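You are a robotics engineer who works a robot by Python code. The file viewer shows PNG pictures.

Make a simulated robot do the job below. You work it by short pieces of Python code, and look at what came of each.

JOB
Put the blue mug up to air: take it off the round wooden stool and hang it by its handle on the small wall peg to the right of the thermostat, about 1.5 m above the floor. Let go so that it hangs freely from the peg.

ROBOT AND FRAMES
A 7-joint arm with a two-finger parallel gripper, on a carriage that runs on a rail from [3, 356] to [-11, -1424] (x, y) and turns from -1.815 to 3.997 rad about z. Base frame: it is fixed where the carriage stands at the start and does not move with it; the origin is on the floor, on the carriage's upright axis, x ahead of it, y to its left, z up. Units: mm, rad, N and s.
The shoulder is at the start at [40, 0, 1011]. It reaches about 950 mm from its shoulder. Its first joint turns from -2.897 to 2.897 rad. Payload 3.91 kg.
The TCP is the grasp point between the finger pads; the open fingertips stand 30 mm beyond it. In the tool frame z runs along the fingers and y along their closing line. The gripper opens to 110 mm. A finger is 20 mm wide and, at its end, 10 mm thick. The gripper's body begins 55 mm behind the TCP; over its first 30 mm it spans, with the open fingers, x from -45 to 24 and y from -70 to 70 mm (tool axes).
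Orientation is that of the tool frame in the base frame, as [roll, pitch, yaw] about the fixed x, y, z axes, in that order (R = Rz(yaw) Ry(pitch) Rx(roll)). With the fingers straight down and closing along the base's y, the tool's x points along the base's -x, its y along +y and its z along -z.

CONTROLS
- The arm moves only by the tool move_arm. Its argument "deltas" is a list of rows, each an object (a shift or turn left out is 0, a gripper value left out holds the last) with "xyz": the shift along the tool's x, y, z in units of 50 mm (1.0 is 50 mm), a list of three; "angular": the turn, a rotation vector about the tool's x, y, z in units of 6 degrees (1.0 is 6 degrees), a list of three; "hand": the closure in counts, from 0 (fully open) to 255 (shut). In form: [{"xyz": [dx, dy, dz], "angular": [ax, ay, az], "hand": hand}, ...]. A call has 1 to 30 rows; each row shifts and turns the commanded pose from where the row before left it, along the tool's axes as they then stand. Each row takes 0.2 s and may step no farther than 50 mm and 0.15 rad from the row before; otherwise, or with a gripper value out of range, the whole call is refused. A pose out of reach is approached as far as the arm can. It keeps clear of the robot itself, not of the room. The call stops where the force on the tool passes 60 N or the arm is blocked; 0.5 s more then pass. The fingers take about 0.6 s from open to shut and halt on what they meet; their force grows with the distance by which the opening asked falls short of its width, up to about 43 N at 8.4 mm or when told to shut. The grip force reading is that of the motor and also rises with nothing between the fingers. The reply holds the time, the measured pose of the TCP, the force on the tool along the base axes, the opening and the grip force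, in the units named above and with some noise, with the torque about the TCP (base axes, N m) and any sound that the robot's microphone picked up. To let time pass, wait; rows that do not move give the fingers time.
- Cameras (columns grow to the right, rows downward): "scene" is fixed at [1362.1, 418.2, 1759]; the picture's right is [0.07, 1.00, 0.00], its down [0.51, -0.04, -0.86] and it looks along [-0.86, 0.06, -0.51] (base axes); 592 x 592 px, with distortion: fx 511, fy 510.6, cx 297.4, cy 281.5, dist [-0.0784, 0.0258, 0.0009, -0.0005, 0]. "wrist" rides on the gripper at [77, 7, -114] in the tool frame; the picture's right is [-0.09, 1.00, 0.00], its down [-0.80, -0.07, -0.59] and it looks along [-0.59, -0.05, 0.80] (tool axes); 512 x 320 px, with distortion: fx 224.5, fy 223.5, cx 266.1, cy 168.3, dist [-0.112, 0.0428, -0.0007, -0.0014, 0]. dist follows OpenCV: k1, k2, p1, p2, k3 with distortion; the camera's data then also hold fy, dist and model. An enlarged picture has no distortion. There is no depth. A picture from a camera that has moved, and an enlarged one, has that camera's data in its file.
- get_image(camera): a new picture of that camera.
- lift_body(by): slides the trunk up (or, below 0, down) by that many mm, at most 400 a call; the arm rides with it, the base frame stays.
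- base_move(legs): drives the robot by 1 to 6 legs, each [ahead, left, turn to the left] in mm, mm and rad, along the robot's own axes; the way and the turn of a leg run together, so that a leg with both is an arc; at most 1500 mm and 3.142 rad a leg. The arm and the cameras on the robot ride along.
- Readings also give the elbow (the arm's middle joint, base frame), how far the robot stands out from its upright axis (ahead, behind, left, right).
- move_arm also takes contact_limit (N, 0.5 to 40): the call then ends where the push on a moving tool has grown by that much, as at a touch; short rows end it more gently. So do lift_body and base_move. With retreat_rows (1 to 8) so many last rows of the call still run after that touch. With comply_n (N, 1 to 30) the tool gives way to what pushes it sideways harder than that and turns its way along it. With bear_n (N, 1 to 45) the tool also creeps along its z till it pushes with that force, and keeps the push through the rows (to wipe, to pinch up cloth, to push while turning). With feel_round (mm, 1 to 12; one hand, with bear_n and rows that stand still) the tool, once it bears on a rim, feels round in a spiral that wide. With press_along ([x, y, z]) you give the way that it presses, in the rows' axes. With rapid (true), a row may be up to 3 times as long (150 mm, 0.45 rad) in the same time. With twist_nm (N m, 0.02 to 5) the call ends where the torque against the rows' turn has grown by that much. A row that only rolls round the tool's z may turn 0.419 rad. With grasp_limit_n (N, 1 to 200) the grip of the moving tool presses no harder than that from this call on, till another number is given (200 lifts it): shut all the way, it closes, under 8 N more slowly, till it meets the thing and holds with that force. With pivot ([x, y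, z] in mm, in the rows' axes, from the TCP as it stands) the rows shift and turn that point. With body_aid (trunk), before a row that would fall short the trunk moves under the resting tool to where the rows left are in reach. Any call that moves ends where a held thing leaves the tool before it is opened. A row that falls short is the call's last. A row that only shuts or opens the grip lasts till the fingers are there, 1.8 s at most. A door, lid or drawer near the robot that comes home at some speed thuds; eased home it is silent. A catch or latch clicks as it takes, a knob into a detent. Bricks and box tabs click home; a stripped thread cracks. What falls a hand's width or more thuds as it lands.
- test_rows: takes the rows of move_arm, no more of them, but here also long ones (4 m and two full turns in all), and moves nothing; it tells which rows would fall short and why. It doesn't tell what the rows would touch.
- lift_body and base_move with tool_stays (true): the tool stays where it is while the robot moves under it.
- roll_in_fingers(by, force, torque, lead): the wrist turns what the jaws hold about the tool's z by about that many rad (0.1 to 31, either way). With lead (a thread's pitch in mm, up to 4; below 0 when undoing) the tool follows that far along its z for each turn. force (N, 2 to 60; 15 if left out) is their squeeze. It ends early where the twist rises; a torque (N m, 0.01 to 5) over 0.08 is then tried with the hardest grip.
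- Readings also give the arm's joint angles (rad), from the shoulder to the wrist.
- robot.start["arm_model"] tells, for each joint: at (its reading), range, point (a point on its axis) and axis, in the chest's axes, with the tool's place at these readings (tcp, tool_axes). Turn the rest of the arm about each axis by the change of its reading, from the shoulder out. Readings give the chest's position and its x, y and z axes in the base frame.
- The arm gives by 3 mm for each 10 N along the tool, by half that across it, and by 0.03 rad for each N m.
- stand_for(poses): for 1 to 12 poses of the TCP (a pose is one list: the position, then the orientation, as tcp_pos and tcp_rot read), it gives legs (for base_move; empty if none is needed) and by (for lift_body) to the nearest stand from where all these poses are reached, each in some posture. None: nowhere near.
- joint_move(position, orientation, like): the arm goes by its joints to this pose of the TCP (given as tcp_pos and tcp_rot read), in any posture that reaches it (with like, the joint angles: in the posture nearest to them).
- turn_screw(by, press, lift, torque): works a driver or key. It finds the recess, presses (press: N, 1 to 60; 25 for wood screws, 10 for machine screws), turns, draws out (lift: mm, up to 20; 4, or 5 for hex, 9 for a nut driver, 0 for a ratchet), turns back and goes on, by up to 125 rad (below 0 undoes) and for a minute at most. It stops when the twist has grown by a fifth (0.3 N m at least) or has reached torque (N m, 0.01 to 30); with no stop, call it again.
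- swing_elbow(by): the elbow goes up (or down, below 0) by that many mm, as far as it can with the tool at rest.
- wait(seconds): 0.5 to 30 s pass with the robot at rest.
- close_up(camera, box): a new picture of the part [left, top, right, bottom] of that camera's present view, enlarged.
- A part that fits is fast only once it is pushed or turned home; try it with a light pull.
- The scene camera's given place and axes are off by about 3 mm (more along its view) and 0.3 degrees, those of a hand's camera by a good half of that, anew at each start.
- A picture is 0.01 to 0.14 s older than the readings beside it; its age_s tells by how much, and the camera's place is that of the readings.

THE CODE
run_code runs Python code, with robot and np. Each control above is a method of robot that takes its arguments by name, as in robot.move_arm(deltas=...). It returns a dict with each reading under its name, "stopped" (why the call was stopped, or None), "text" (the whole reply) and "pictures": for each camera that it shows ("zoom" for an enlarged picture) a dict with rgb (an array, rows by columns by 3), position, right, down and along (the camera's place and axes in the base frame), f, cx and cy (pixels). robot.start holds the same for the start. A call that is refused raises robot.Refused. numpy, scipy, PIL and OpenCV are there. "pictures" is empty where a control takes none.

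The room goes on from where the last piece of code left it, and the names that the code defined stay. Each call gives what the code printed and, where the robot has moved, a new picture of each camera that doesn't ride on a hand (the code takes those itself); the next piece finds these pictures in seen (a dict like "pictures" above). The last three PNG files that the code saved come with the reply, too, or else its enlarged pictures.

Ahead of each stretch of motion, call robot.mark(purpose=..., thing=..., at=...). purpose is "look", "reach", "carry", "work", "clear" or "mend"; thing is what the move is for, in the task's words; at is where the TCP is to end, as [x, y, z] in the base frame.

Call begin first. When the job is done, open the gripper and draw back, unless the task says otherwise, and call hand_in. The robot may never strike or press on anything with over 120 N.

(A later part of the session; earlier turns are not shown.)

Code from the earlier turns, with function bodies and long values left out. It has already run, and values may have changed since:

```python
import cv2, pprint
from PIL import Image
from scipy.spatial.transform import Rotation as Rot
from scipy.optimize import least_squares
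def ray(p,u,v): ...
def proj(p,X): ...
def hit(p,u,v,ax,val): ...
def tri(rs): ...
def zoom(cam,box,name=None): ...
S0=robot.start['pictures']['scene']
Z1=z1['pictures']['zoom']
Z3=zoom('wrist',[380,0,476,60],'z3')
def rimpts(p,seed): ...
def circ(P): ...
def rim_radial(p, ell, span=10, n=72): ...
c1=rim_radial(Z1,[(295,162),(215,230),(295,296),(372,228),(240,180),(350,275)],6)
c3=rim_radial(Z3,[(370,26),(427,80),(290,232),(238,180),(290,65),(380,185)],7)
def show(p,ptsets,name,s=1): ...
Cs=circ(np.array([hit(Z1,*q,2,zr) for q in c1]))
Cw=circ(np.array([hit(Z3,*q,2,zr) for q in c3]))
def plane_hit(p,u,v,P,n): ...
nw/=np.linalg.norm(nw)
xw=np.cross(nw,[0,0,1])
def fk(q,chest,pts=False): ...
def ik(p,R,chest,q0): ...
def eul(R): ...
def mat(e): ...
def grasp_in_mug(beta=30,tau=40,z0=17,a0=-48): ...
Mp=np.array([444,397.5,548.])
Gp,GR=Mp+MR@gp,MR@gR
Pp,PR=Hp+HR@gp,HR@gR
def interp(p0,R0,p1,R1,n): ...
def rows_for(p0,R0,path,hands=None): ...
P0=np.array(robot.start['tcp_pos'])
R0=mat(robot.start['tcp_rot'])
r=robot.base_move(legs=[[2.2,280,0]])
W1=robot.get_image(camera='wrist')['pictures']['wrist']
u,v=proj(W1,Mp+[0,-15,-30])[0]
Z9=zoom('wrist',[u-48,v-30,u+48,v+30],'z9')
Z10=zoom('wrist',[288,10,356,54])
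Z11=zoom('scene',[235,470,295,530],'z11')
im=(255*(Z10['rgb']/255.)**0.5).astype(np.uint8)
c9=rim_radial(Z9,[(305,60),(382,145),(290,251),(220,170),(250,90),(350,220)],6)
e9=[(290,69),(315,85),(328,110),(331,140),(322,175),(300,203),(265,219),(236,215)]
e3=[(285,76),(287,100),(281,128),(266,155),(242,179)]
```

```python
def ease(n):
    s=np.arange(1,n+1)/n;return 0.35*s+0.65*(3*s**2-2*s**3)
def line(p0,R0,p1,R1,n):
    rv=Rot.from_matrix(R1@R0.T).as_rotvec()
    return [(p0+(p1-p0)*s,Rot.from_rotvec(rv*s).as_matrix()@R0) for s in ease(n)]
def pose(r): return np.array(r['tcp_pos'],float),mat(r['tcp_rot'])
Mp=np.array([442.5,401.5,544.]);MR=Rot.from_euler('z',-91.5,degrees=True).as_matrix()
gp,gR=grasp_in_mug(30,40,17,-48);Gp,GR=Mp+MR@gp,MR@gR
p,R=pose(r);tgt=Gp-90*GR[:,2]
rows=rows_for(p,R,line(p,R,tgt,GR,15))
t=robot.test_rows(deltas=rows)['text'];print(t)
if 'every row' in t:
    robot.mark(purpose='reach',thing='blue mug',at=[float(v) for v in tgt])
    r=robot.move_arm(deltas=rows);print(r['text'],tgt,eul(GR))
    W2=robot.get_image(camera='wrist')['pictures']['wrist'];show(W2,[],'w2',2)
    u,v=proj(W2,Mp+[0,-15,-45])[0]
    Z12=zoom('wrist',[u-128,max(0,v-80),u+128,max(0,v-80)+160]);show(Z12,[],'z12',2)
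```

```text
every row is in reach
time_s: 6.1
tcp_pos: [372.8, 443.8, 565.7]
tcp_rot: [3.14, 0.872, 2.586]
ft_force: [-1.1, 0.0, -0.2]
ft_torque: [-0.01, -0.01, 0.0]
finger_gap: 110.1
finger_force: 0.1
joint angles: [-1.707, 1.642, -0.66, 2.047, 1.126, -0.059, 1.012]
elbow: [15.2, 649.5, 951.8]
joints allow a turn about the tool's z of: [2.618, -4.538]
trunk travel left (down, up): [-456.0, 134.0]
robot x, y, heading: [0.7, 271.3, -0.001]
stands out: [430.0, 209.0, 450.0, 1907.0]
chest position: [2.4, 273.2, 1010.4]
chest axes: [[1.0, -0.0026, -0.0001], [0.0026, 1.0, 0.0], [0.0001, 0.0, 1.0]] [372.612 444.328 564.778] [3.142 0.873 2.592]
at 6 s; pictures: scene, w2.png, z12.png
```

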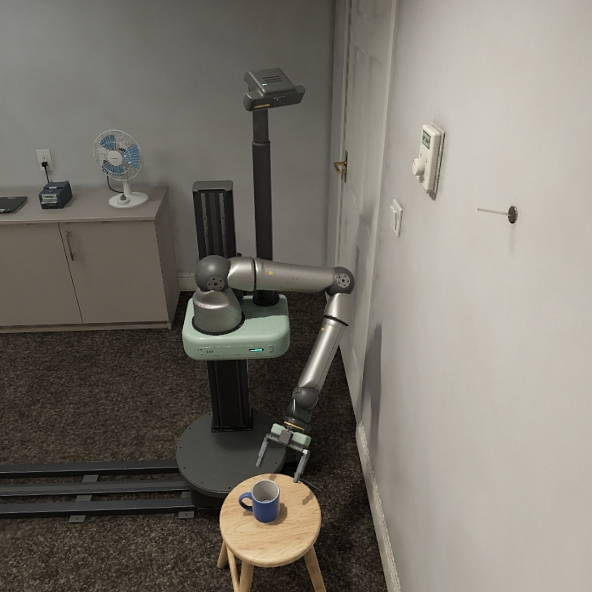

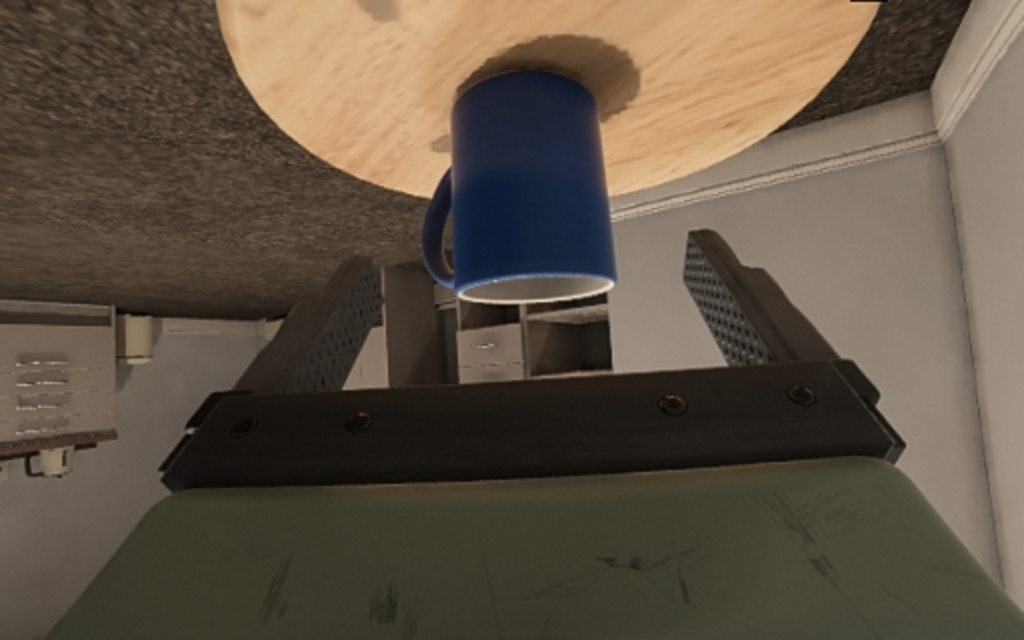

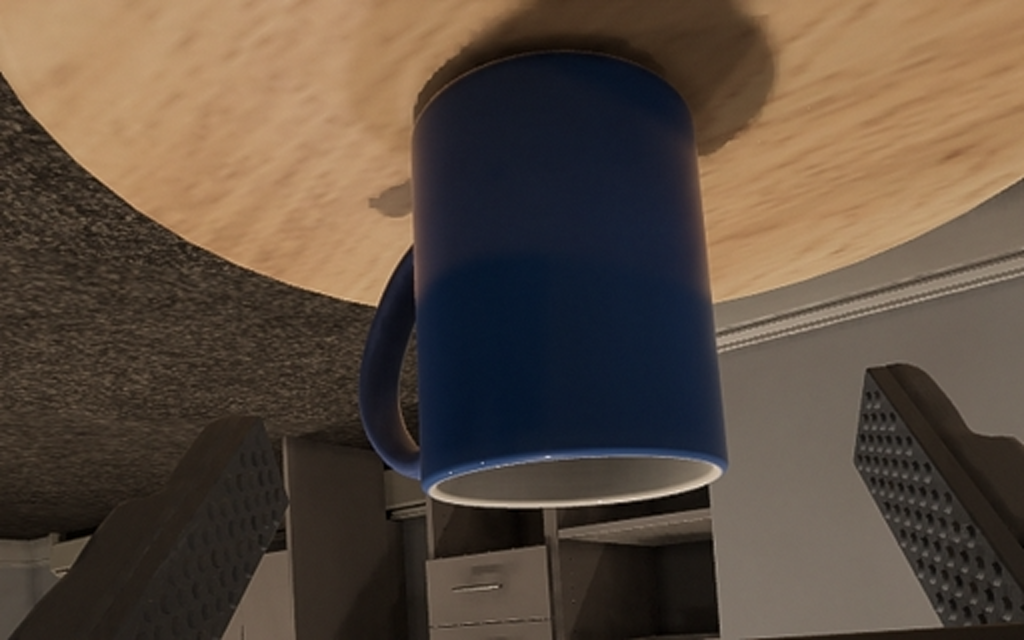

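```python
th=np.linspace(0,2*np.pi,90,endpoint=False)
def ring(r_,a): return np.c_[r_*np.cos(th),r_*np.sin(th),np.full(len(th),a)]
show(Z12,[proj(Z12,Mp+ring(40,-2)),proj(Z12,Mp+ring(39.5,-89)),proj(Z12,Mp+ring(38,0))],'a',2)
# silhouette tangents
for ql,qr in (((420,450),(725,440)),((413,160),(697,150))):
    o,d1=ray(Z12,ql[0]/2-.25,ql[1]/2-.25);o,d2=ray(Z12,qr[0]/2-.25,qr[1]/2-.25)
    a1,a2=np.arctan2(d1[1],d1[0]),np.arctan2(d2[1],d2[0]);am=(a1+a2)/2;D=np.linalg.norm(Mp[:2]-o[:2])
    print(o[:2]+D*np.array([np.cos(am),np.sin(am)]),'radius',D*np.sin(abs(a1-a2)/2))
Z13=zoom('scene',[220,410,340,530],'z13')
```

```text
[443.229 402.582] radius 39.69340010786818
[443.677 403.253] radius 37.87872985885179
at 6 s; pictures: a.png, z13.png
```

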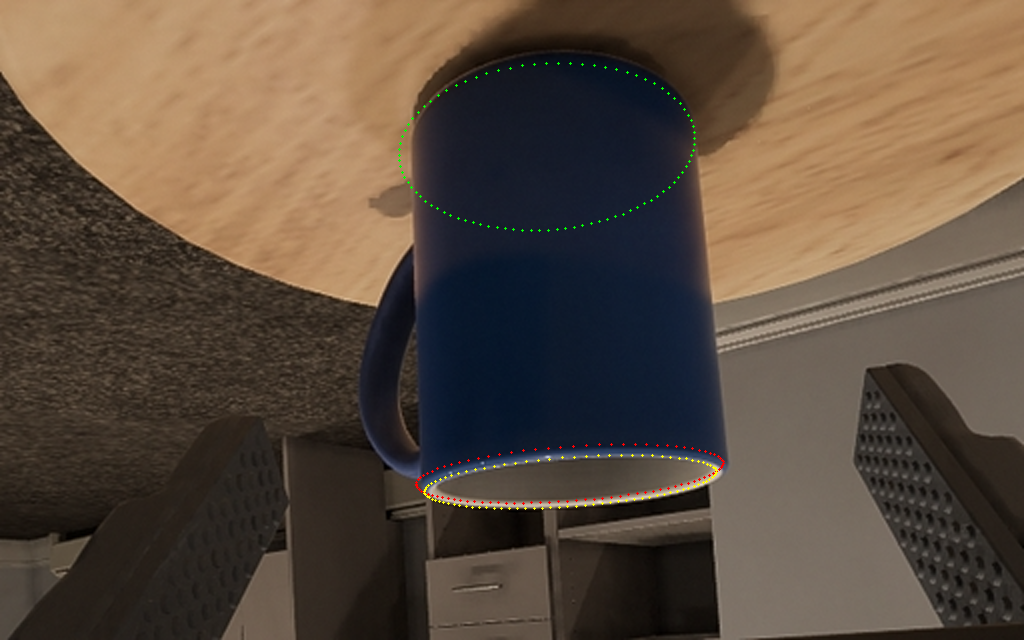

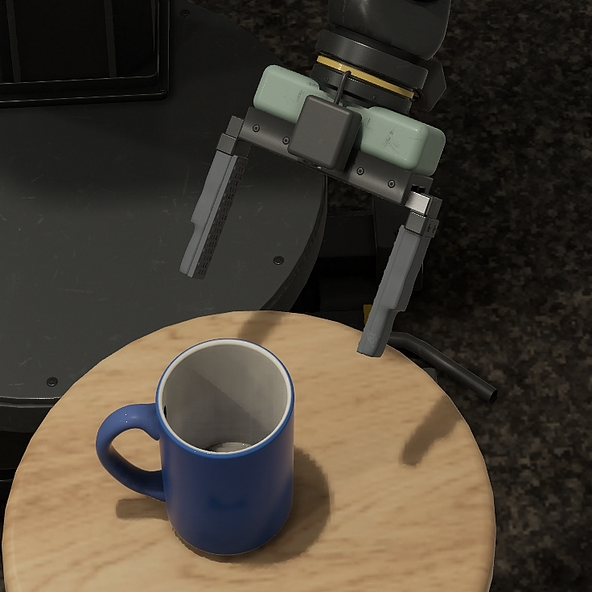

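```python
Mp=np.array([443.2,402.5,544.]);Gp,GR=Mp+MR@gp,MR@gR
p,R=pose(r)
rows=rows_for(p,R,line(p,R,Gp,GR,6),[20]*6)
robot.mark(purpose='reach',thing='blue mug',at=[float(v) for v in Gp])
r=robot.move_arm(deltas=rows+[{'hand':20},{'hand':255}],grasp_limit_n=35);print(r['text'],Gp,eul(GR))
rG=r
W3=robot.get_image(camera='wrist')['pictures']['wrist'];show(W3,[proj(W3,Mp+ring(37.7,-91)),proj(W3,Mp+ring(38,0))],'w3',2)
Z14=zoom('scene',[216,440,316,540],'z14')
```

```text
time_s: 8.6
tcp_pos: [433.1, 409.5, 505.3]
tcp_rot: [-3.14, 0.871, 2.596]
ft_force: [-0.5, -1.7, 1.0]
mean force: [0.13, -0.45, 0.29]
ft_torque: [0.03, -0.01, -0.03]
finger_gap: 77.7
finger_force: 34.2
joint angles: [-1.463, 1.766, -0.628, 1.859, 1.049, -0.18, 0.995]
elbow: [107.6, 635.1, 904.0]
joints allow a turn about the tool's z of: [3.665, -4.014]
trunk travel left (down, up): [-456.0, 134.0]
robot x, y, heading: [0.7, 271.3, -0.002]
stands out: [481.0, 209.0, 432.0, 1907.0]
chest position: [2.3, 273.2, 1010.4]
chest axes: [[1.0, -0.0026, 0.0001], [0.0026, 1.0, 0.0], [-0.0001, 0.0, 1.0]] [432.096 409.304 506.927] [3.142 0.873 2.592]
at 9 s; pictures: scene, w3.png, z14.png
```

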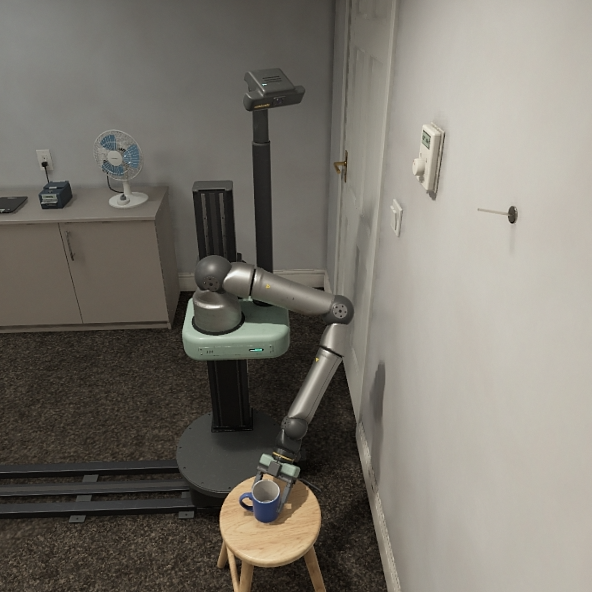

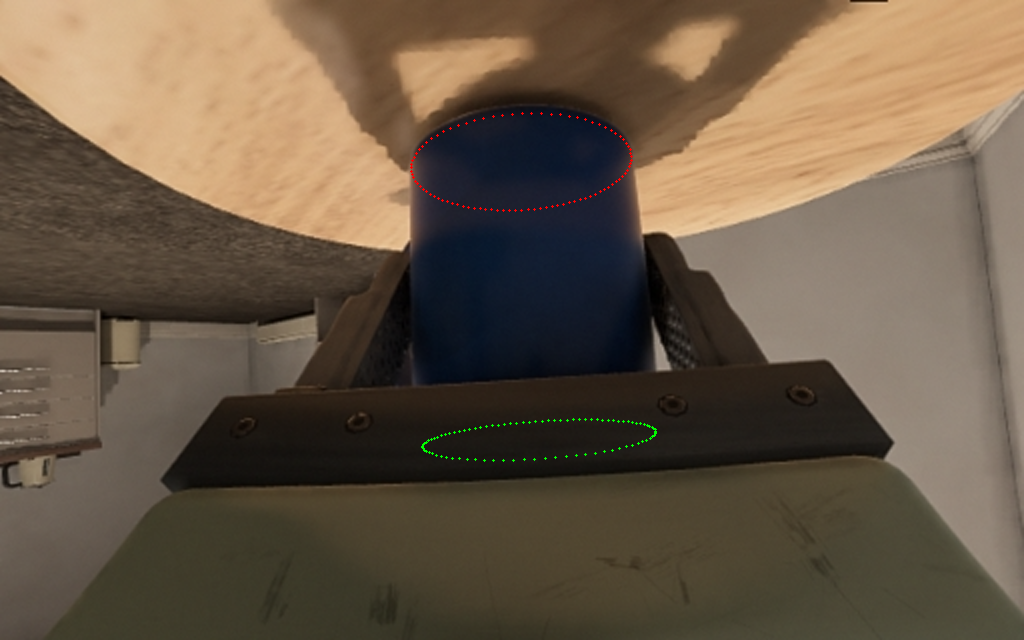

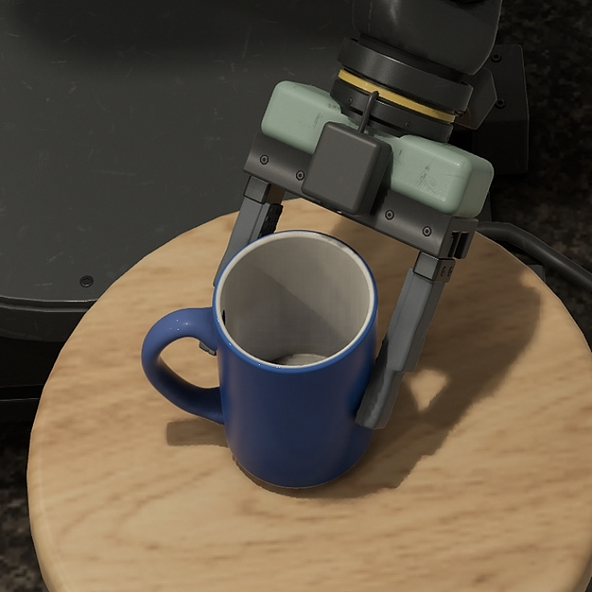

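```python
from scipy.interpolate import CubicSpline
from scipy.spatial import cKDTree
# handle silhouettes in Z1 (2x coordinates) and Z12 (2x)
show(Z11,[],'a',2)
im=Z11['rgb'][200:440,20:260];Image.fromarray(cv2.resize(im,None,fx=4,fy=4,interpolation=cv2.INTER_CUBIC)).save('a.png')
def bluemask(p,t=0):
    im=cv2.GaussianBlur(p['rgb'].astype(float),(0,0),0.8);return (im[...,2]-im[...,0]>t).astype(np.uint8)
m=bluemask(Z11,-20)
cs=np.vstack([c[:,0,:] for c in cv2.findContours(m,cv2.RETR_LIST,cv2.CHAIN_APPROX_NONE)[0] if len(c)>100]).astype(float)
E11=cs[(cs[:,0]<150)&(cs[:,0]>30)&(cs[:,1]>205)&(cs[:,1]<420)][::3]
Cs=circ(np.array([hit(Z1,*q,2,544) for q in c1]));Ms=np.r_[Cs[:2],544]
angs=np.radians([-90,-60,-30,0,25,50,70,90])
def centre(par,n=60):
    t=np.linspace(angs[0],angs[-1],n);rr=CubicSpline(angs,par[:8])(t)
    return np.c_[39+rr*np.cos(t),np.zeros(n),-44+rr*np.sin(t)]
def surf(par,n=60,k=24):
    C=centre(par,n);T=np.gradient(C,axis=0);T/=np.linalg.norm(T,axis=1)[:,None];N=np.c_[T[:,2],0*T[:,0],-T[:,0]]
    ph=np.linspace(0,2*np.pi,k,endpoint=False)
    return C[:,None]+par[8]*np.cos(ph)[None,:,None]*N[:,None]+par[9]*np.sin(ph)[None,:,None]*np.array([0,1.,0]),C,N
def sdist(p,S,E):
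    U=proj(p,S.reshape(-1,3)).reshape(S.shape[0],-1,2).astype(np.float32)
    H=[cv2.convexHull(np.vstack(U[max(0,i-3):i+4])) for i in range(0,len(U),2)]
    return np.array([max(cv2.pointPolygonTest(h,(float(e[0]),float(e[1])),True) for h in H) for e in E])
E12=np.array([(400,261),(385,290),(372,325),(362,365),(360,400),(366,432),(380,457),(400,474),(408,345),(400,375),(399,400),(404,425)])/2-.25
E9=np.array([(300,372),(340,373),(380,372),(261,335),(265,360),(266,312)])/2-.25
E3=np.array([(260,324),(310,326),(360,324),(205,295),(212,268),(215,316)])/2-.25
def res(par):
    S,C,N=surf(par);Rm=Rot.from_euler('z',par[10],degrees=True).as_matrix();S=S@Rm.T
    return np.r_[sdist(Z11,S+Ms,E11)*0.32*.5,sdist(Z12,S+Mp,E12)*0.6,sdist(Z9,S+[441.98,401.77,544],E9)*.5,sdist(Z3,S+[442.3,401.0,544],E3)*.45,0.03*np.diff(par[:8],2)]
s=least_squares(res,np.r_[32,28,28,32,36,37,34,32,4,7.5,-91.5],diff_step=2e-3,loss='soft_l1');HP=s.x;print(HP,np.std(s.fun))
S,C,N=surf(HP);inner=C-HP[8]*N
Rm=Rot.from_euler('z',HP[10],degrees=True).as_matrix()
show(Z11,[proj(Z11,(S[::3]@Rm.T+Ms).reshape(-1,3)),E11],'b',2)
com=np.array([5,0,-53])
for i in range(4,58,2):
    d=inner[i]-com;print(inner[i][[0,2]].round(1),'dist',np.linalg.norm(d).round(1),'ang',np.degrees(np.arctan2(d[2],d[0])).round(1),'normal',np.degrees(np.arctan2(N[i,2],N[i,0])).round(1))
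```

```text
[ 35.531  31.35   29.793  32.177  34.677  35.227  33.496  18.538   3.775
   6.806 -90.3  ] 0.25588561257143816
[ 44.5 -73.5] dist 44.5 ang -27.5 normal -63.8
[ 47.3 -71.9] dist 46.4 ang -24.1 normal -58.3
[ 50.  -70.1] dist 48.1 ang -20.9 normal -53.1
[ 52.4 -68.1] dist 49.7 ang -17.7 normal -48.4
[ 54.6 -66. ] dist 51.3 ang -14.7 normal -44.1
[ 56.6 -63.8] dist 52.7 ang -11.8 normal -40.3
[ 58.5 -61.4] dist 54.2 ang -8.9 normal -37.0
[ 60.2 -59. ] dist 55.6 ang -6.2 normal -34.2
[ 61.9 -56.5] dist 57.0 ang -3.5 normal -31.7
[ 63.4 -53.9] dist 58.4 ang -0.9 normal -28.8
[ 64.8 -51.2] dist 59.8 ang 1.7 normal -25.2
[ 66.  -48.4] dist 61.1 ang 4.3 normal -20.9
[ 66.9 -45.5] dist 62.4 ang 6.9 normal -15.8
[ 67.6 -42.5] dist 63.5 ang 9.5 normal -10.1
[ 68.  -39.4] dist 64.5 ang 12.2 normal -3.5
[ 68.  -36.2] dist 65.2 ang 14.9 normal 3.8
[ 67.6 -33.1] dist 65.7 ang 17.6 normal 11.9
[ 66.7 -30.2] dist 65.8 ang 20.3 normal 20.8
[ 65.4 -27.3] dist 65.6 ang 23.1 normal 29.3
[ 63.6 -24.6] dist 65.1 ang 25.9 normal 36.8
[ 61.5 -22.1] dist 64.4 ang 28.7 normal 43.4
[ 59.  -19.7] dist 63.4 ang 31.6 normal 49.2
[ 56.5 -17.8] dist 62.4 ang 34.4 normal 57.9
[ 54.  -16.6] dist 61.0 ang 36.6 normal 72.4
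[ 51.5 -16.2] dist 59.3 ang 38.3 normal 92.5
[ 49.  -16.8] dist 56.9 ang 39.4 normal 115.9
[ 46.3 -18.9] dist 53.5 ang 39.5 normal 138.6
at 9 s; pictures: a.png, b.png
```

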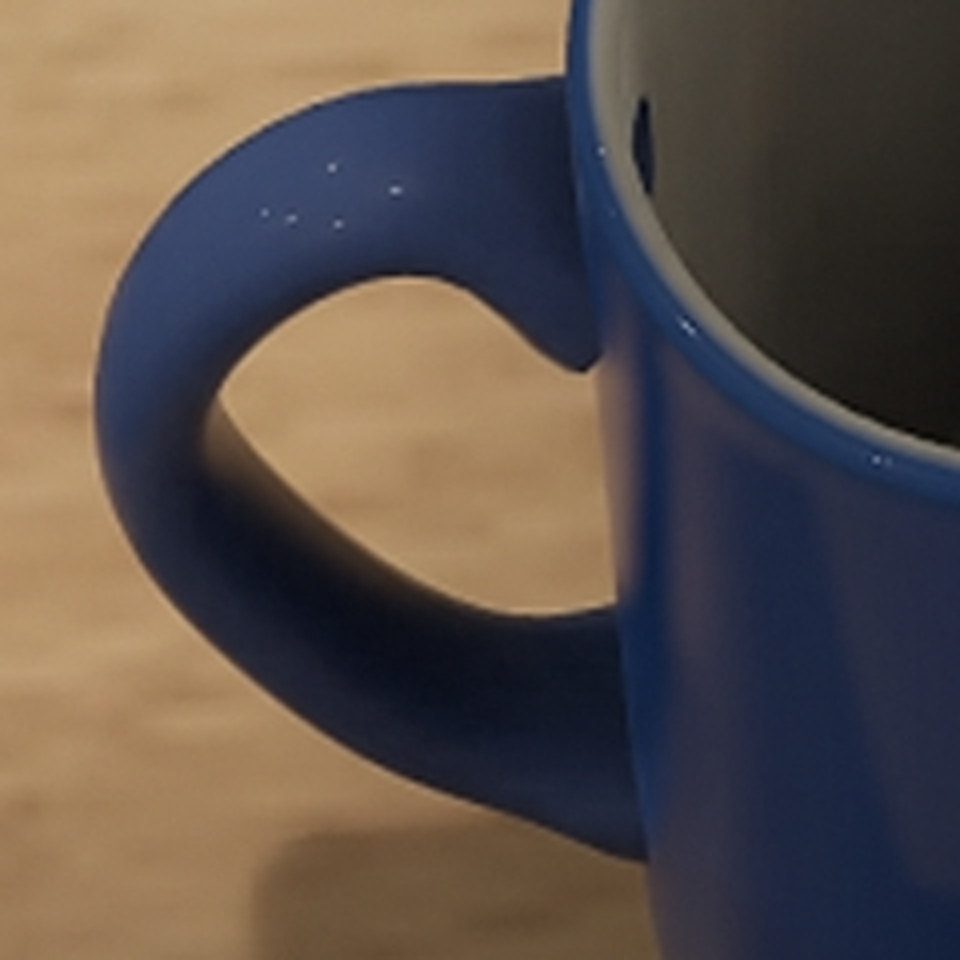

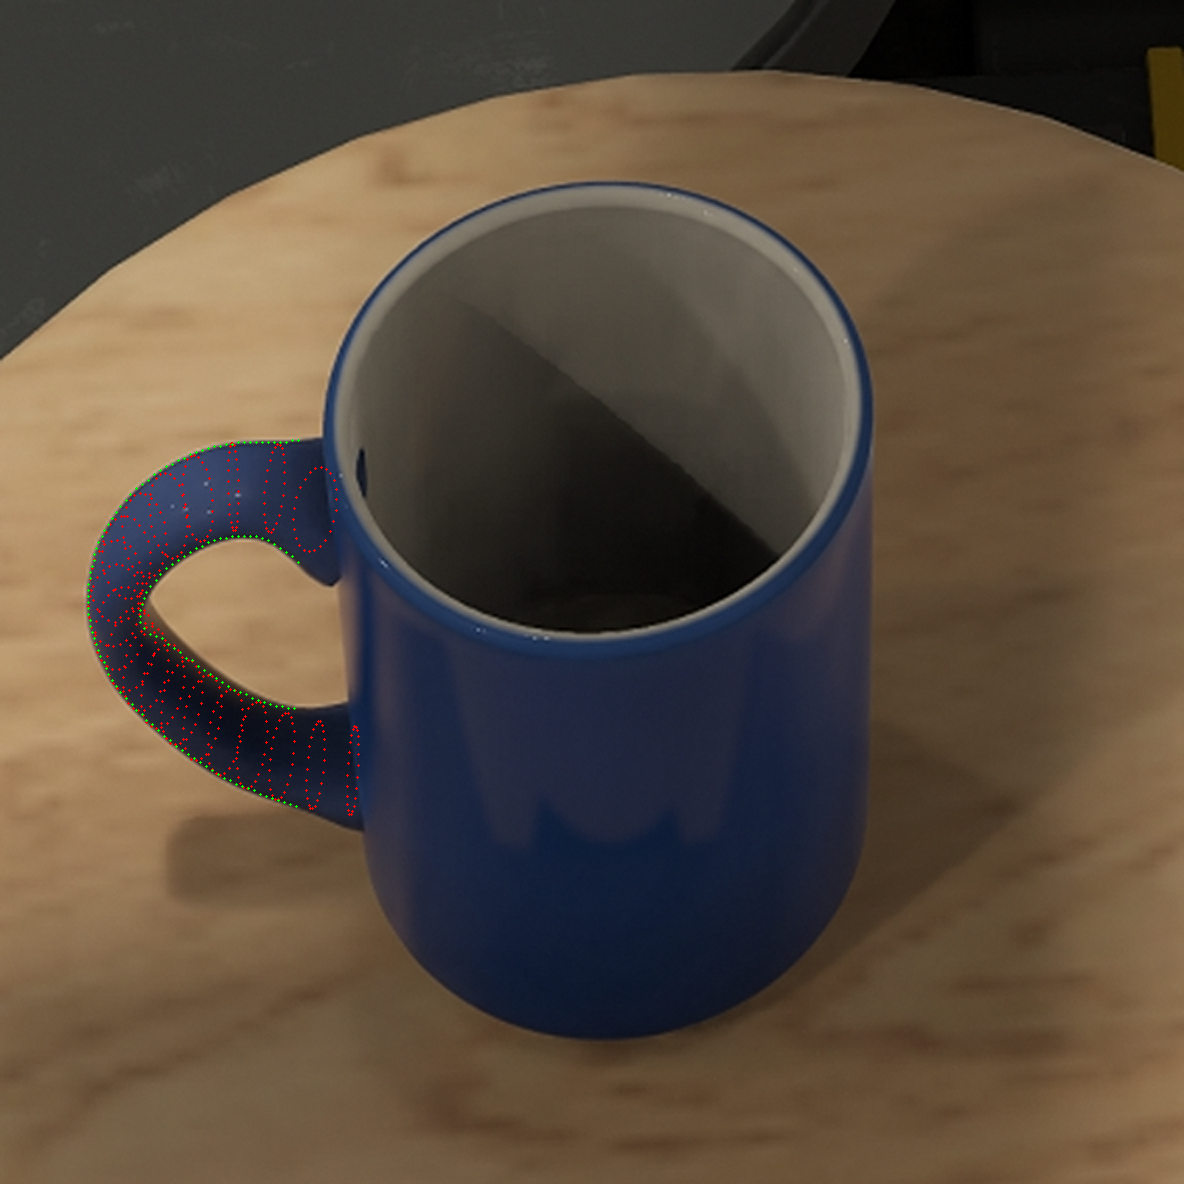

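```python
pG,RG=pose(rG);MR=Rot.from_euler('z',-90.5,degrees=True).as_matrix()
mp=RG.T@(Mp-pG);mR=RG.T@MR;print('mug in tool',mp);mp[1]=0
def hangR(g=20,lean=4):
    g=np.radians(g);H=np.c_[np.sin(g)*xw+[0,0,np.cos(g)],nw,-np.cos(g)*xw+[0,0,np.sin(g)]]
    return Rot.from_rotvec(-xw*np.radians(lean)).as_matrix()@H
HR=hangR();PR=HR@mR.T;print(HR)
def tcp_for(X,m): return X-HR@np.array(m,float)-PR@mp
B=np.array([670.8,800,1451.8]);T=np.array([670.3,743.9,1461.6]);pd=(T-B)/np.linalg.norm(T-B)
Pp=tcp_for(B+39*pd,[64.6,0,-31]);WP=Pp+[-110,-85,-150]
def wcam(p,R):
    c=dict(W3);c['position']=p+R@RG.T@(W3['position']-pG)
    for k in('right','down','along'): c[k]=R@RG.T@W3[k]
    return c
print(Pp,WP,proj(wcam(WP,PR),np.array([B,T])))
def bez(P,s):
    P=[np.array(x,float) for x in P]
    while len(P)>1: P=[a+(b-a)*s for a,b in zip(P[:-1],P[1:])]
    return P[0]
n=28;rv=Rot.from_matrix(PR@RG.T).as_rotvec()
path=[(bez([pG,pG+[0,0,220],WP-[60,70,250],WP],s),Rot.from_rotvec(rv*np.clip((s-.06)/.94,0,1)).as_matrix()@RG) for s in ease(n)]
rows=rows_for(pG,RG,path);print(max(np.linalg.norm(x['xyz']) for x in rows),max(np.linalg.norm(x['angular']) for x in rows))
t=robot.test_rows(deltas=rows+rows_for(WP,PR,[(Pp-50*nw+[0,0,20],PR),(Pp+[20,10,20],PR)]))['text'];print(t)
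uv=proj(wcam(WP,PR),np.array([B,T]))
if 'every row' in t and uv[:,0].max()<195 and uv[:,1].max()<130:
    robot.mark(purpose='carry',thing='blue mug',at=[float(v) for v in WP])
    r=robot.move_arm(deltas=rows);print(r['text'],WP,eul(PR));rW=r
    W4=robot.get_image(camera='wrist')['pictures']['wrist'];show(W4,[proj(W4,np.array([B,T]))],'w4',2)
```

```text
mug in tool [-37.505  -0.767 -15.541]
[[ 0.343  0.008 -0.939]
 [ 0.063  0.998  0.031]
 [ 0.937 -0.07   0.341]]
[ 653.339  746.362 1390.203] [ 543.339  661.362 1240.203] [[184.854 153.786]
 [152.295 153.147]]
0.7852476166360213 0.9324084849726849
every row is in reach
at 9 s; pictures: scene
```

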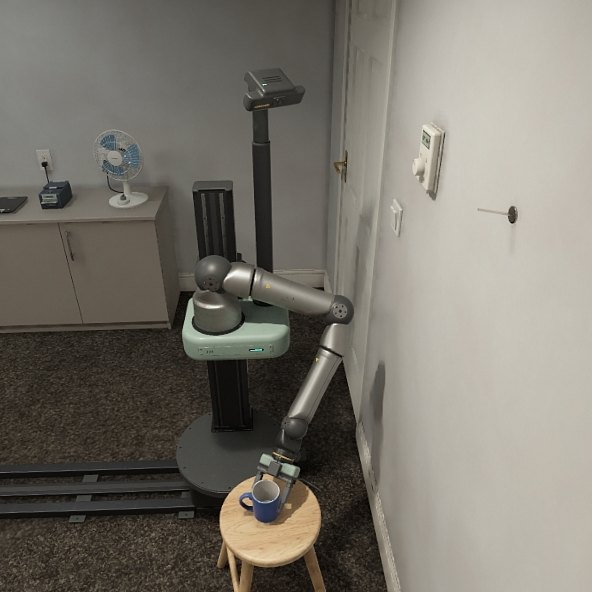

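```python
for off in ([-150,-85,-130],[-150,-80,-110],[-130,-70,-100],[-170,-90,-140],[-140,-70,-120],[-160,-80,-130],[-120,-65,-90]):
    print(off,proj(wcam(Pp+off,PR),np.array([B,T])).round().tolist())
```

```text
[-150, -85, -130] [[187.0, 128.0], [154.0, 125.0]]
[-150, -80, -110] [[192.0, 122.0], [159.0, 117.0]]
[-130, -70, -100] [[194.0, 128.0], [159.0, 124.0]]
[-170, -90, -140] [[183.0, 122.0], [152.0, 118.0]]
[-140, -70, -120] [[185.0, 129.0], [150.0, 125.0]]
[-160, -80, -130] [[183.0, 123.0], [150.0, 119.0]]
[-120, -65, -90] [[197.0, 129.0], [161.0, 125.0]]
at 9 s; pictures: none, as the robot has not moved
```

```python
WP=Pp+[-165,-80,-135]
path=[(bez([pG,pG+[0,0,220],WP-[60,60,200],WP],s),Rot.from_rotvec(rv*np.clip((s-.06)/.94,0,1)).as_matrix()@RG) for s in ease(n)]
rows=rows_for(pG,RG,path)
t=robot.test_rows(deltas=rows+rows_for(WP,PR,[(Pp-50*nw+[0,0,20],PR),(Pp+[20,10,20],PR)]))['text'];print(t)
if 'every row' in t:
    robot.mark(purpose='carry',thing='blue mug',at=[float(v) for v in WP])
    r=robot.move_arm(deltas=rows);print(r['text'],WP,eul(PR));rW=r
    W4=robot.get_image(camera='wrist')['pictures']['wrist'];show(W4,[proj(W4,np.array([B,T]))],'w4',2)
    u,v=proj(W4,(B+T)/2)[0];Z15=zoom('wrist',[u-40,v-25,u+40,v+25]);show(Z15,[proj(Z15,np.array([B,T]))],'z15',2)
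```

```text
every row is in reach
time_s: 11.8
tcp_pos: [435.0, 428.6, 643.4]
tcp_rot: [-2.987, 1.039, 2.922]
ft_force: [-0.6, -0.7, -0.5]
ft_torque: [0.01, 0.01, -0.01]
finger_gap: 55.8
finger_force: 0.1
joint angles: [-1.054, 1.258, -0.241, 2.157, 1.122, -0.913, 0.298]
elbow: [234.9, 590.6, 1093.1]
joints allow a turn about the tool's z of: [3.665, -4.538]
trunk travel left (down, up): [-456.0, 134.0]
robot x, y, heading: [0.7, 271.3, -0.001]
stands out: [473.0, 209.0, 401.0, 1907.0]
chest position: [2.0, 272.5, 1011.7]
chest axes: [[1.0, -0.0026, 0.0001], [0.0026, 1.0, -0.0001], [-0.0001, 0.0001, 1.0]]
stopped in row 8: the held thing left the tool; the commanded pose is now the measured one [ 488.339  666.362 1255.203] [-1.45   0.56  -0.781]
Traceback (most recent call last):
  File "code16", line 10, in <module>
    u,v=proj(W4,(B+T)/2)[0];Z15=zoom('wrist',[u-40,v-25,u+40,v+25]);show(Z15,[proj(Z15,np.array([B,T]))],'z15',2)
                                ~~~~^^^^^^^^^^^^^^^^^^^^^^^^^^^^^^^
  File "code2", line 28, in zoom
    p=robot.close_up(camera=cam,box=[int(round(b)) for b in box])['pictures']['zoom']
      ~~~~~~~~~~~~~~^^^^^^^^^^^^^^^^^^^^^^^^^^^^^^^^^^^^^^^^^^^^^
Refused: 1040 is not a number from 0 to 512
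at 12 s; pictures: scene, w4.png
```

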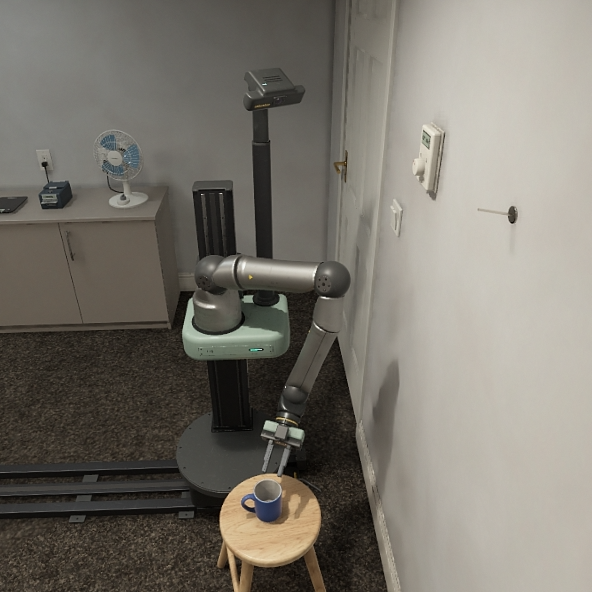

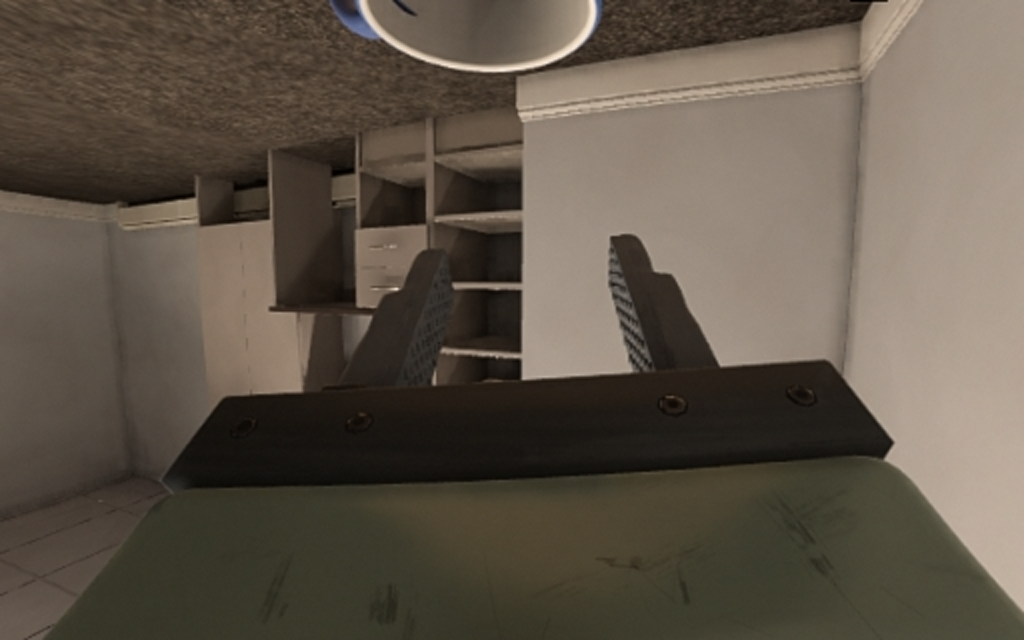

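```python
Z16=zoom('scene',[216,452,316,552]);show(Z16,[c1],'z16',2)
Z17=zoom('wrist',[150,0,310,100]);show(Z17,[],'z17',2)
Image.fromarray(np.abs(Z16['rgb'].astype(int)-Z1['rgb']).astype(np.uint8)).save('d.png')
print({k:v for k,v in r.items() if k not in('text','pictures')})
```

```text
{'stopped': 'stopped in row 8: the held thing left the tool; the commanded pose is now the measured one', 'time_s': 11.8, 'tcp_pos': [435.0, 428.6, 643.4], 'tcp_rot': [-2.987, 1.039, 2.922], 'ft_force': [-0.6, -0.7, -0.5], 'ft_torque': [0.01, 0.01, -0.01], 'finger_gap': 55.8, 'finger_force': 0.1, 'joint angles': [-1.054, 1.258, -0.241, 2.157, 1.122, -0.913, 0.298], 'elbow': [234.9, 590.6, 1093.1], "joints allow a turn about the tool's z of": [3.665, -4.538], 'trunk travel left (down, up)': [-456.0, 134.0], 'robot x, y, heading': [0.7, 271.3, -0.001], 'stands out': [473.0, 209.0, 401.0, 1907.0], 'chest position': [2.0, 272.5, 1011.7], 'chest axes': [[1.0, -0.0026, 0.0001], [0.0026, 1.0, -0.0001], [-0.0001, 0.0001, 1.0]], 'stopped in row 8': 'the held thing left the tool; the commanded pose is now the measured one'}
at 13 s; pictures: z16.png, z17.png, d.png
```

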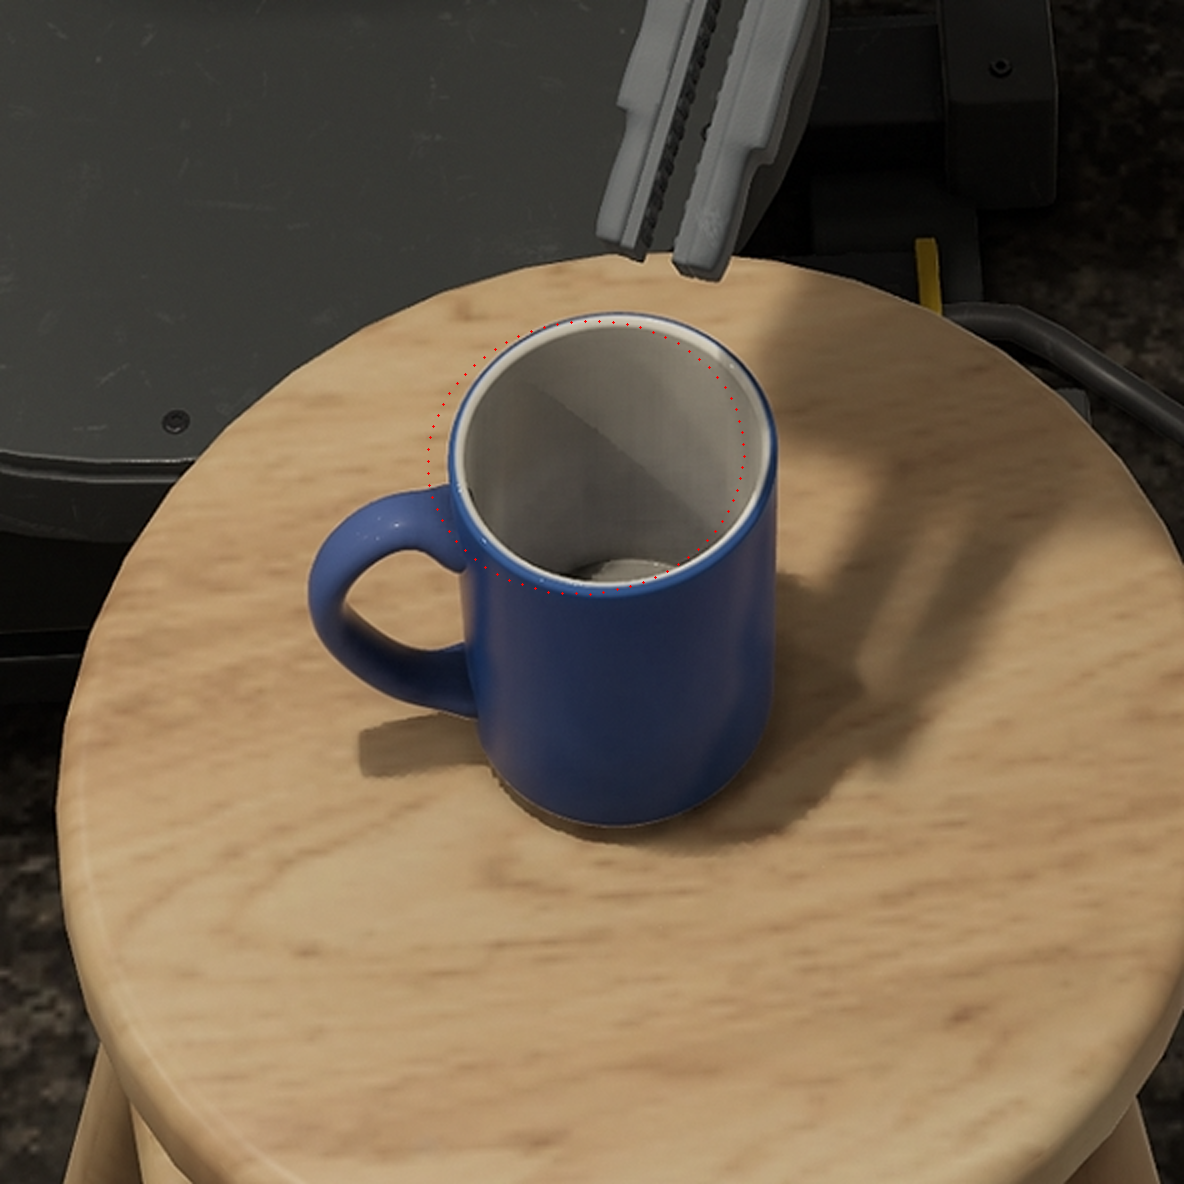

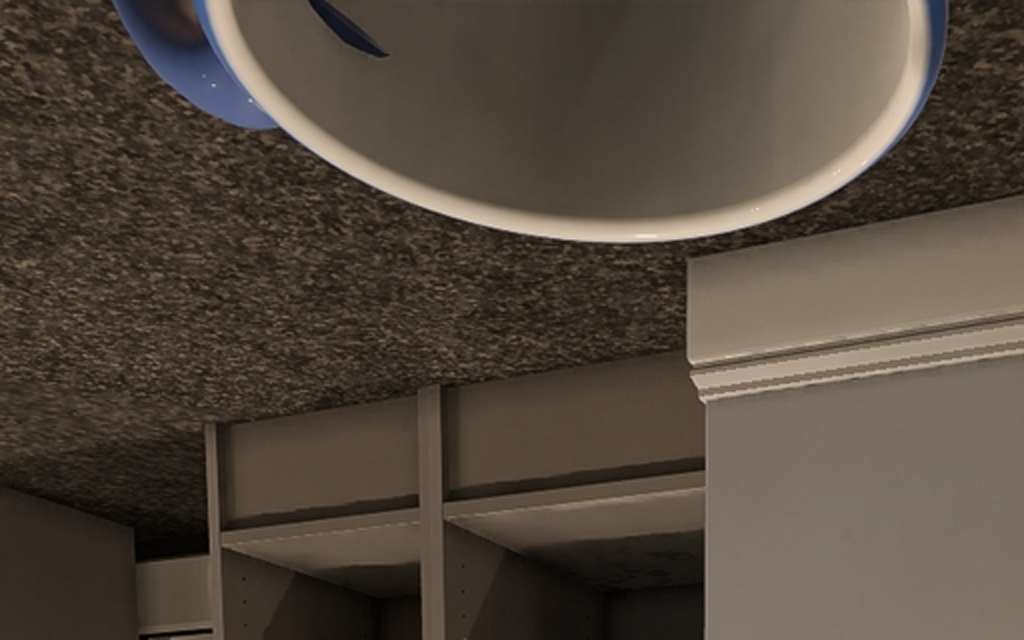

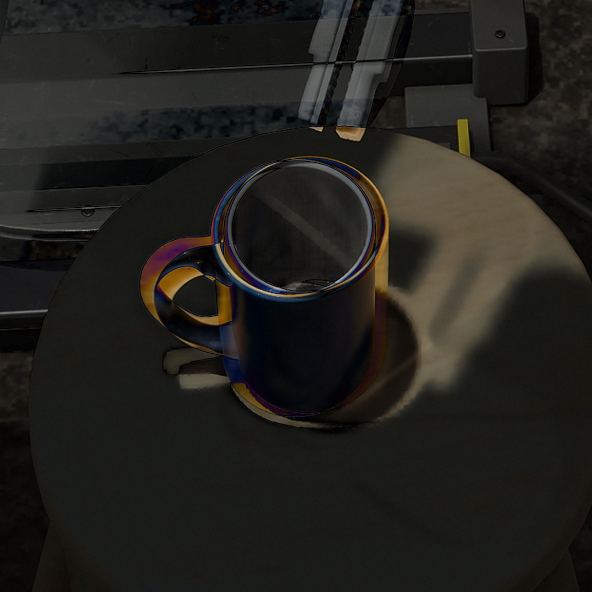

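```python
c16=rim_radial(Z16,c1+[12.5,-3],5);C16=circ(np.array([hit(Z16,*q,2,544) for q in c16]));print(C16,C16[:2]-Cs[:2])
Ms2=np.r_[C16[:2],544]
m=bluemask(Z16,-25)
cs=np.vstack([c[:,0,:] for c in cv2.findContours(m,cv2.RETR_LIST,cv2.CHAIN_APPROX_NONE)[0] if len(c)>60]).astype(float)
E16=cs[(cs[:,0]<214)&(cs[:,0]>145)&(cs[:,1]>238)&(cs[:,1]<358)][::2]
S,C,N=surf(HP)
for a in range(-88,-76): print(a,np.sqrt(np.mean(sdist(Z16,S@Rot.from_euler('z',a,degrees=True).as_matrix().T+Ms2,E16)**2)).round(2))
Mp2=Mp+Ms2-Ms;print(Mp2)
show(Z17,[proj(Z17,Mp2+ring(38,0))],'a',2)
```

```text
[450.864 402.287  38.03    0.204] [-1.317  6.431]
-88 6.99
-87 5.68
-86 4.35
-85 3.02
-84 1.72
-83 0.7
-82 1.34
-81 2.63
-80 3.98
-79 5.36
-78 6.73
-77 8.09
[441.883 408.931 544.   ]
at 13 s; pictures: a.png
```

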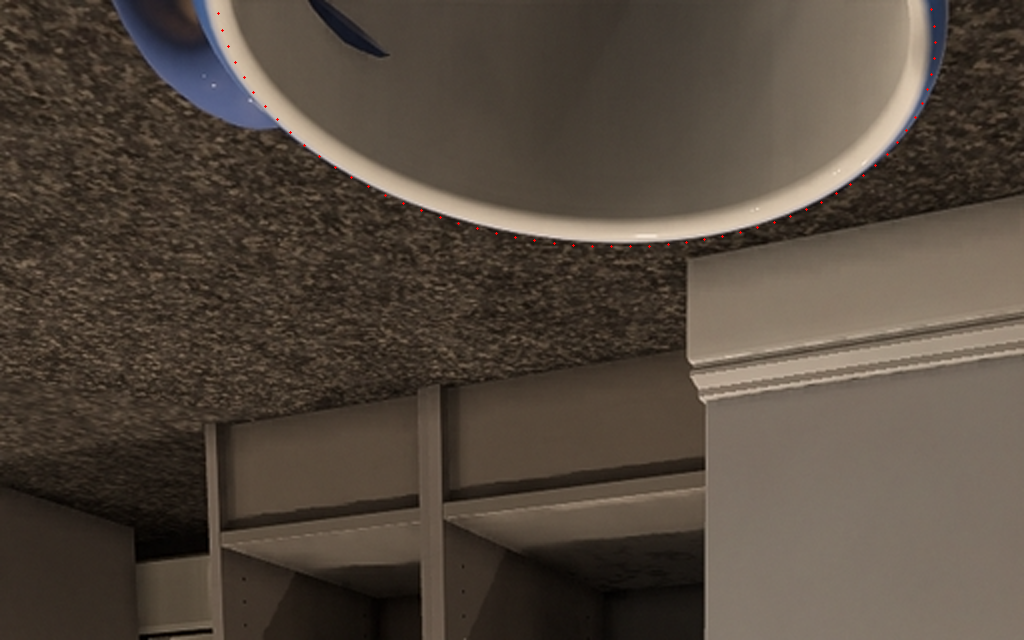

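```python
Mp2=np.array([441.8,408.6,544.]);MR=Rot.from_euler('z',-82.9,degrees=True).as_matrix()
gp,gR=grasp_in_mug(30,40,14,-49);Gp,GR=Mp2+MR@gp,MR@gR
p,R=pose(r);rv2=Rot.from_matrix(GR@R.T).as_rotvec()
path=[(bez([p,Gp-80*GR[:,2],Gp],s),Rot.from_rotvec(rv2*min(1,s/.75)).as_matrix()@R) for s in ease(12)]
robot.mark(purpose='mend',thing='blue mug',at=[float(v) for v in Gp])
r=robot.move_arm(deltas=rows_for(p,R,path,[16]*12),grasp_limit_n=200);print(r['text'],Gp,eul(GR))
assert r['stopped'] is None
r=robot.move_arm(deltas=[{'hand':60},{'hand':255},{},{}]);print(r['text']);rG=r
W3=robot.get_image(camera='wrist')['pictures']['wrist'];ZG=zoom('wrist',[138,40,394,200])
Z18=zoom('scene',[216,440,316,540])
pG,RG=pose(rG)
robot.mark(purpose='carry',thing='blue mug',at=[float(v) for v in pG+[0,0,20]])
r=robot.move_arm(deltas=rows_for(pG,RG,line(pG,RG,pG+[0,0,20],RG,5),[255]*5)+[{},{},{}]);print(r['text'])
ZL=zoom('wrist',[138,40,394,200]);Z19=zoom('scene',[216,440,316,540])
Image.fromarray(np.hstack([ZG['rgb'],ZL['rgb']])).save('a.png');Image.fromarray(np.hstack([Z18['rgb'],Z19['rgb']])).save('b.png')
```

```text
time_s: 16.7
tcp_pos: [430.5, 414.9, 503.8]
tcp_rot: [3.141, 0.877, 2.738]
ft_force: [-0.7, -0.7, 0.8]
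ft_torque: [0.0, 0.0, 0.02]
finger_gap: 103.4
finger_force: 0.1
joint angles: [-0.915, 1.545, -0.173, 1.897, 0.983, -0.843, 0.456]
elbow: [279.7, 570.4, 983.3]
joints allow a turn about the tool's z of: [3.665, -3.84]
trunk travel left (down, up): [-456.0, 134.0]
robot x, y, heading: [0.7, 271.3, -0.001]
stands out: [479.0, 209.0, 380.0, 1907.0]
chest position: [2.0, 272.4, 1011.8]
chest axes: [[1.0, -0.0026, 0.0001], [0.0026, 1.0, 0.0], [-0.0001, 0.0, 1.0]] [431.921 412.773 503.999] [3.142 0.873 2.742]
time_s: 17.8
tcp_pos: [430.4, 414.7, 503.8]
tcp_rot: [3.139, 0.878, 2.736]
ft_force: [-0.4, -0.5, 0.0]
mean force: [0.08, -0.26, 0.0]
ft_torque: [0.01, 0.03, 0.02]
finger_gap: 77.2
finger_force: 43.7
joint angles: [-0.915, 1.545, -0.173, 1.897, 0.981, -0.845, 0.459]
elbow: [279.7, 570.4, 983.3]
joints allow a turn about the tool's z of: [3.665, -3.84]
trunk travel left (down, up): [-456.0, 134.0]
robot x, y, heading: [0.7, 271.3, -0.001]
stands out: [473.0, 209.0, 380.0, 1907.0]
chest position: [2.1, 272.4, 1011.8]
chest axes: [[1.0, -0.0026, 0.0], [0.0026, 1.0, 0.0], [0.0, 0.0, 1.0]]
time_s: 19.5
tcp_pos: [430.4, 415.6, 522.3]
tcp_rot: [3.137, 0.876, 2.735]
ft_force: [0.1, -0.3, -3.1]
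mean force: [-0.11, 0.14, -2.79]
ft_torque: [0.02, 0.02, 0.0]
finger_gap: 77.2
finger_force: 42.3
joint angles: [-0.915, 1.492, -0.176, 1.953, 0.969, -0.845, 0.464]
elbow: [280.7, 570.1, 1003.3]
joints allow a turn about the tool's z of: [3.84, -4.363]
trunk travel left (down, up): [-456.0, 134.0]
robot x, y, heading: [0.7, 271.3, -0.001]
stands out: [474.0, 209.0, 381.0, 1907.0]
chest position: [2.2, 272.4, 1011.8]
chest axes: [[1.0, -0.0026, -0.0001], [0.0026, 1.0, 0.0], [0.0001, 0.0, 1.0]]
at 20 s; pictures: scene, a.png, b.png
```

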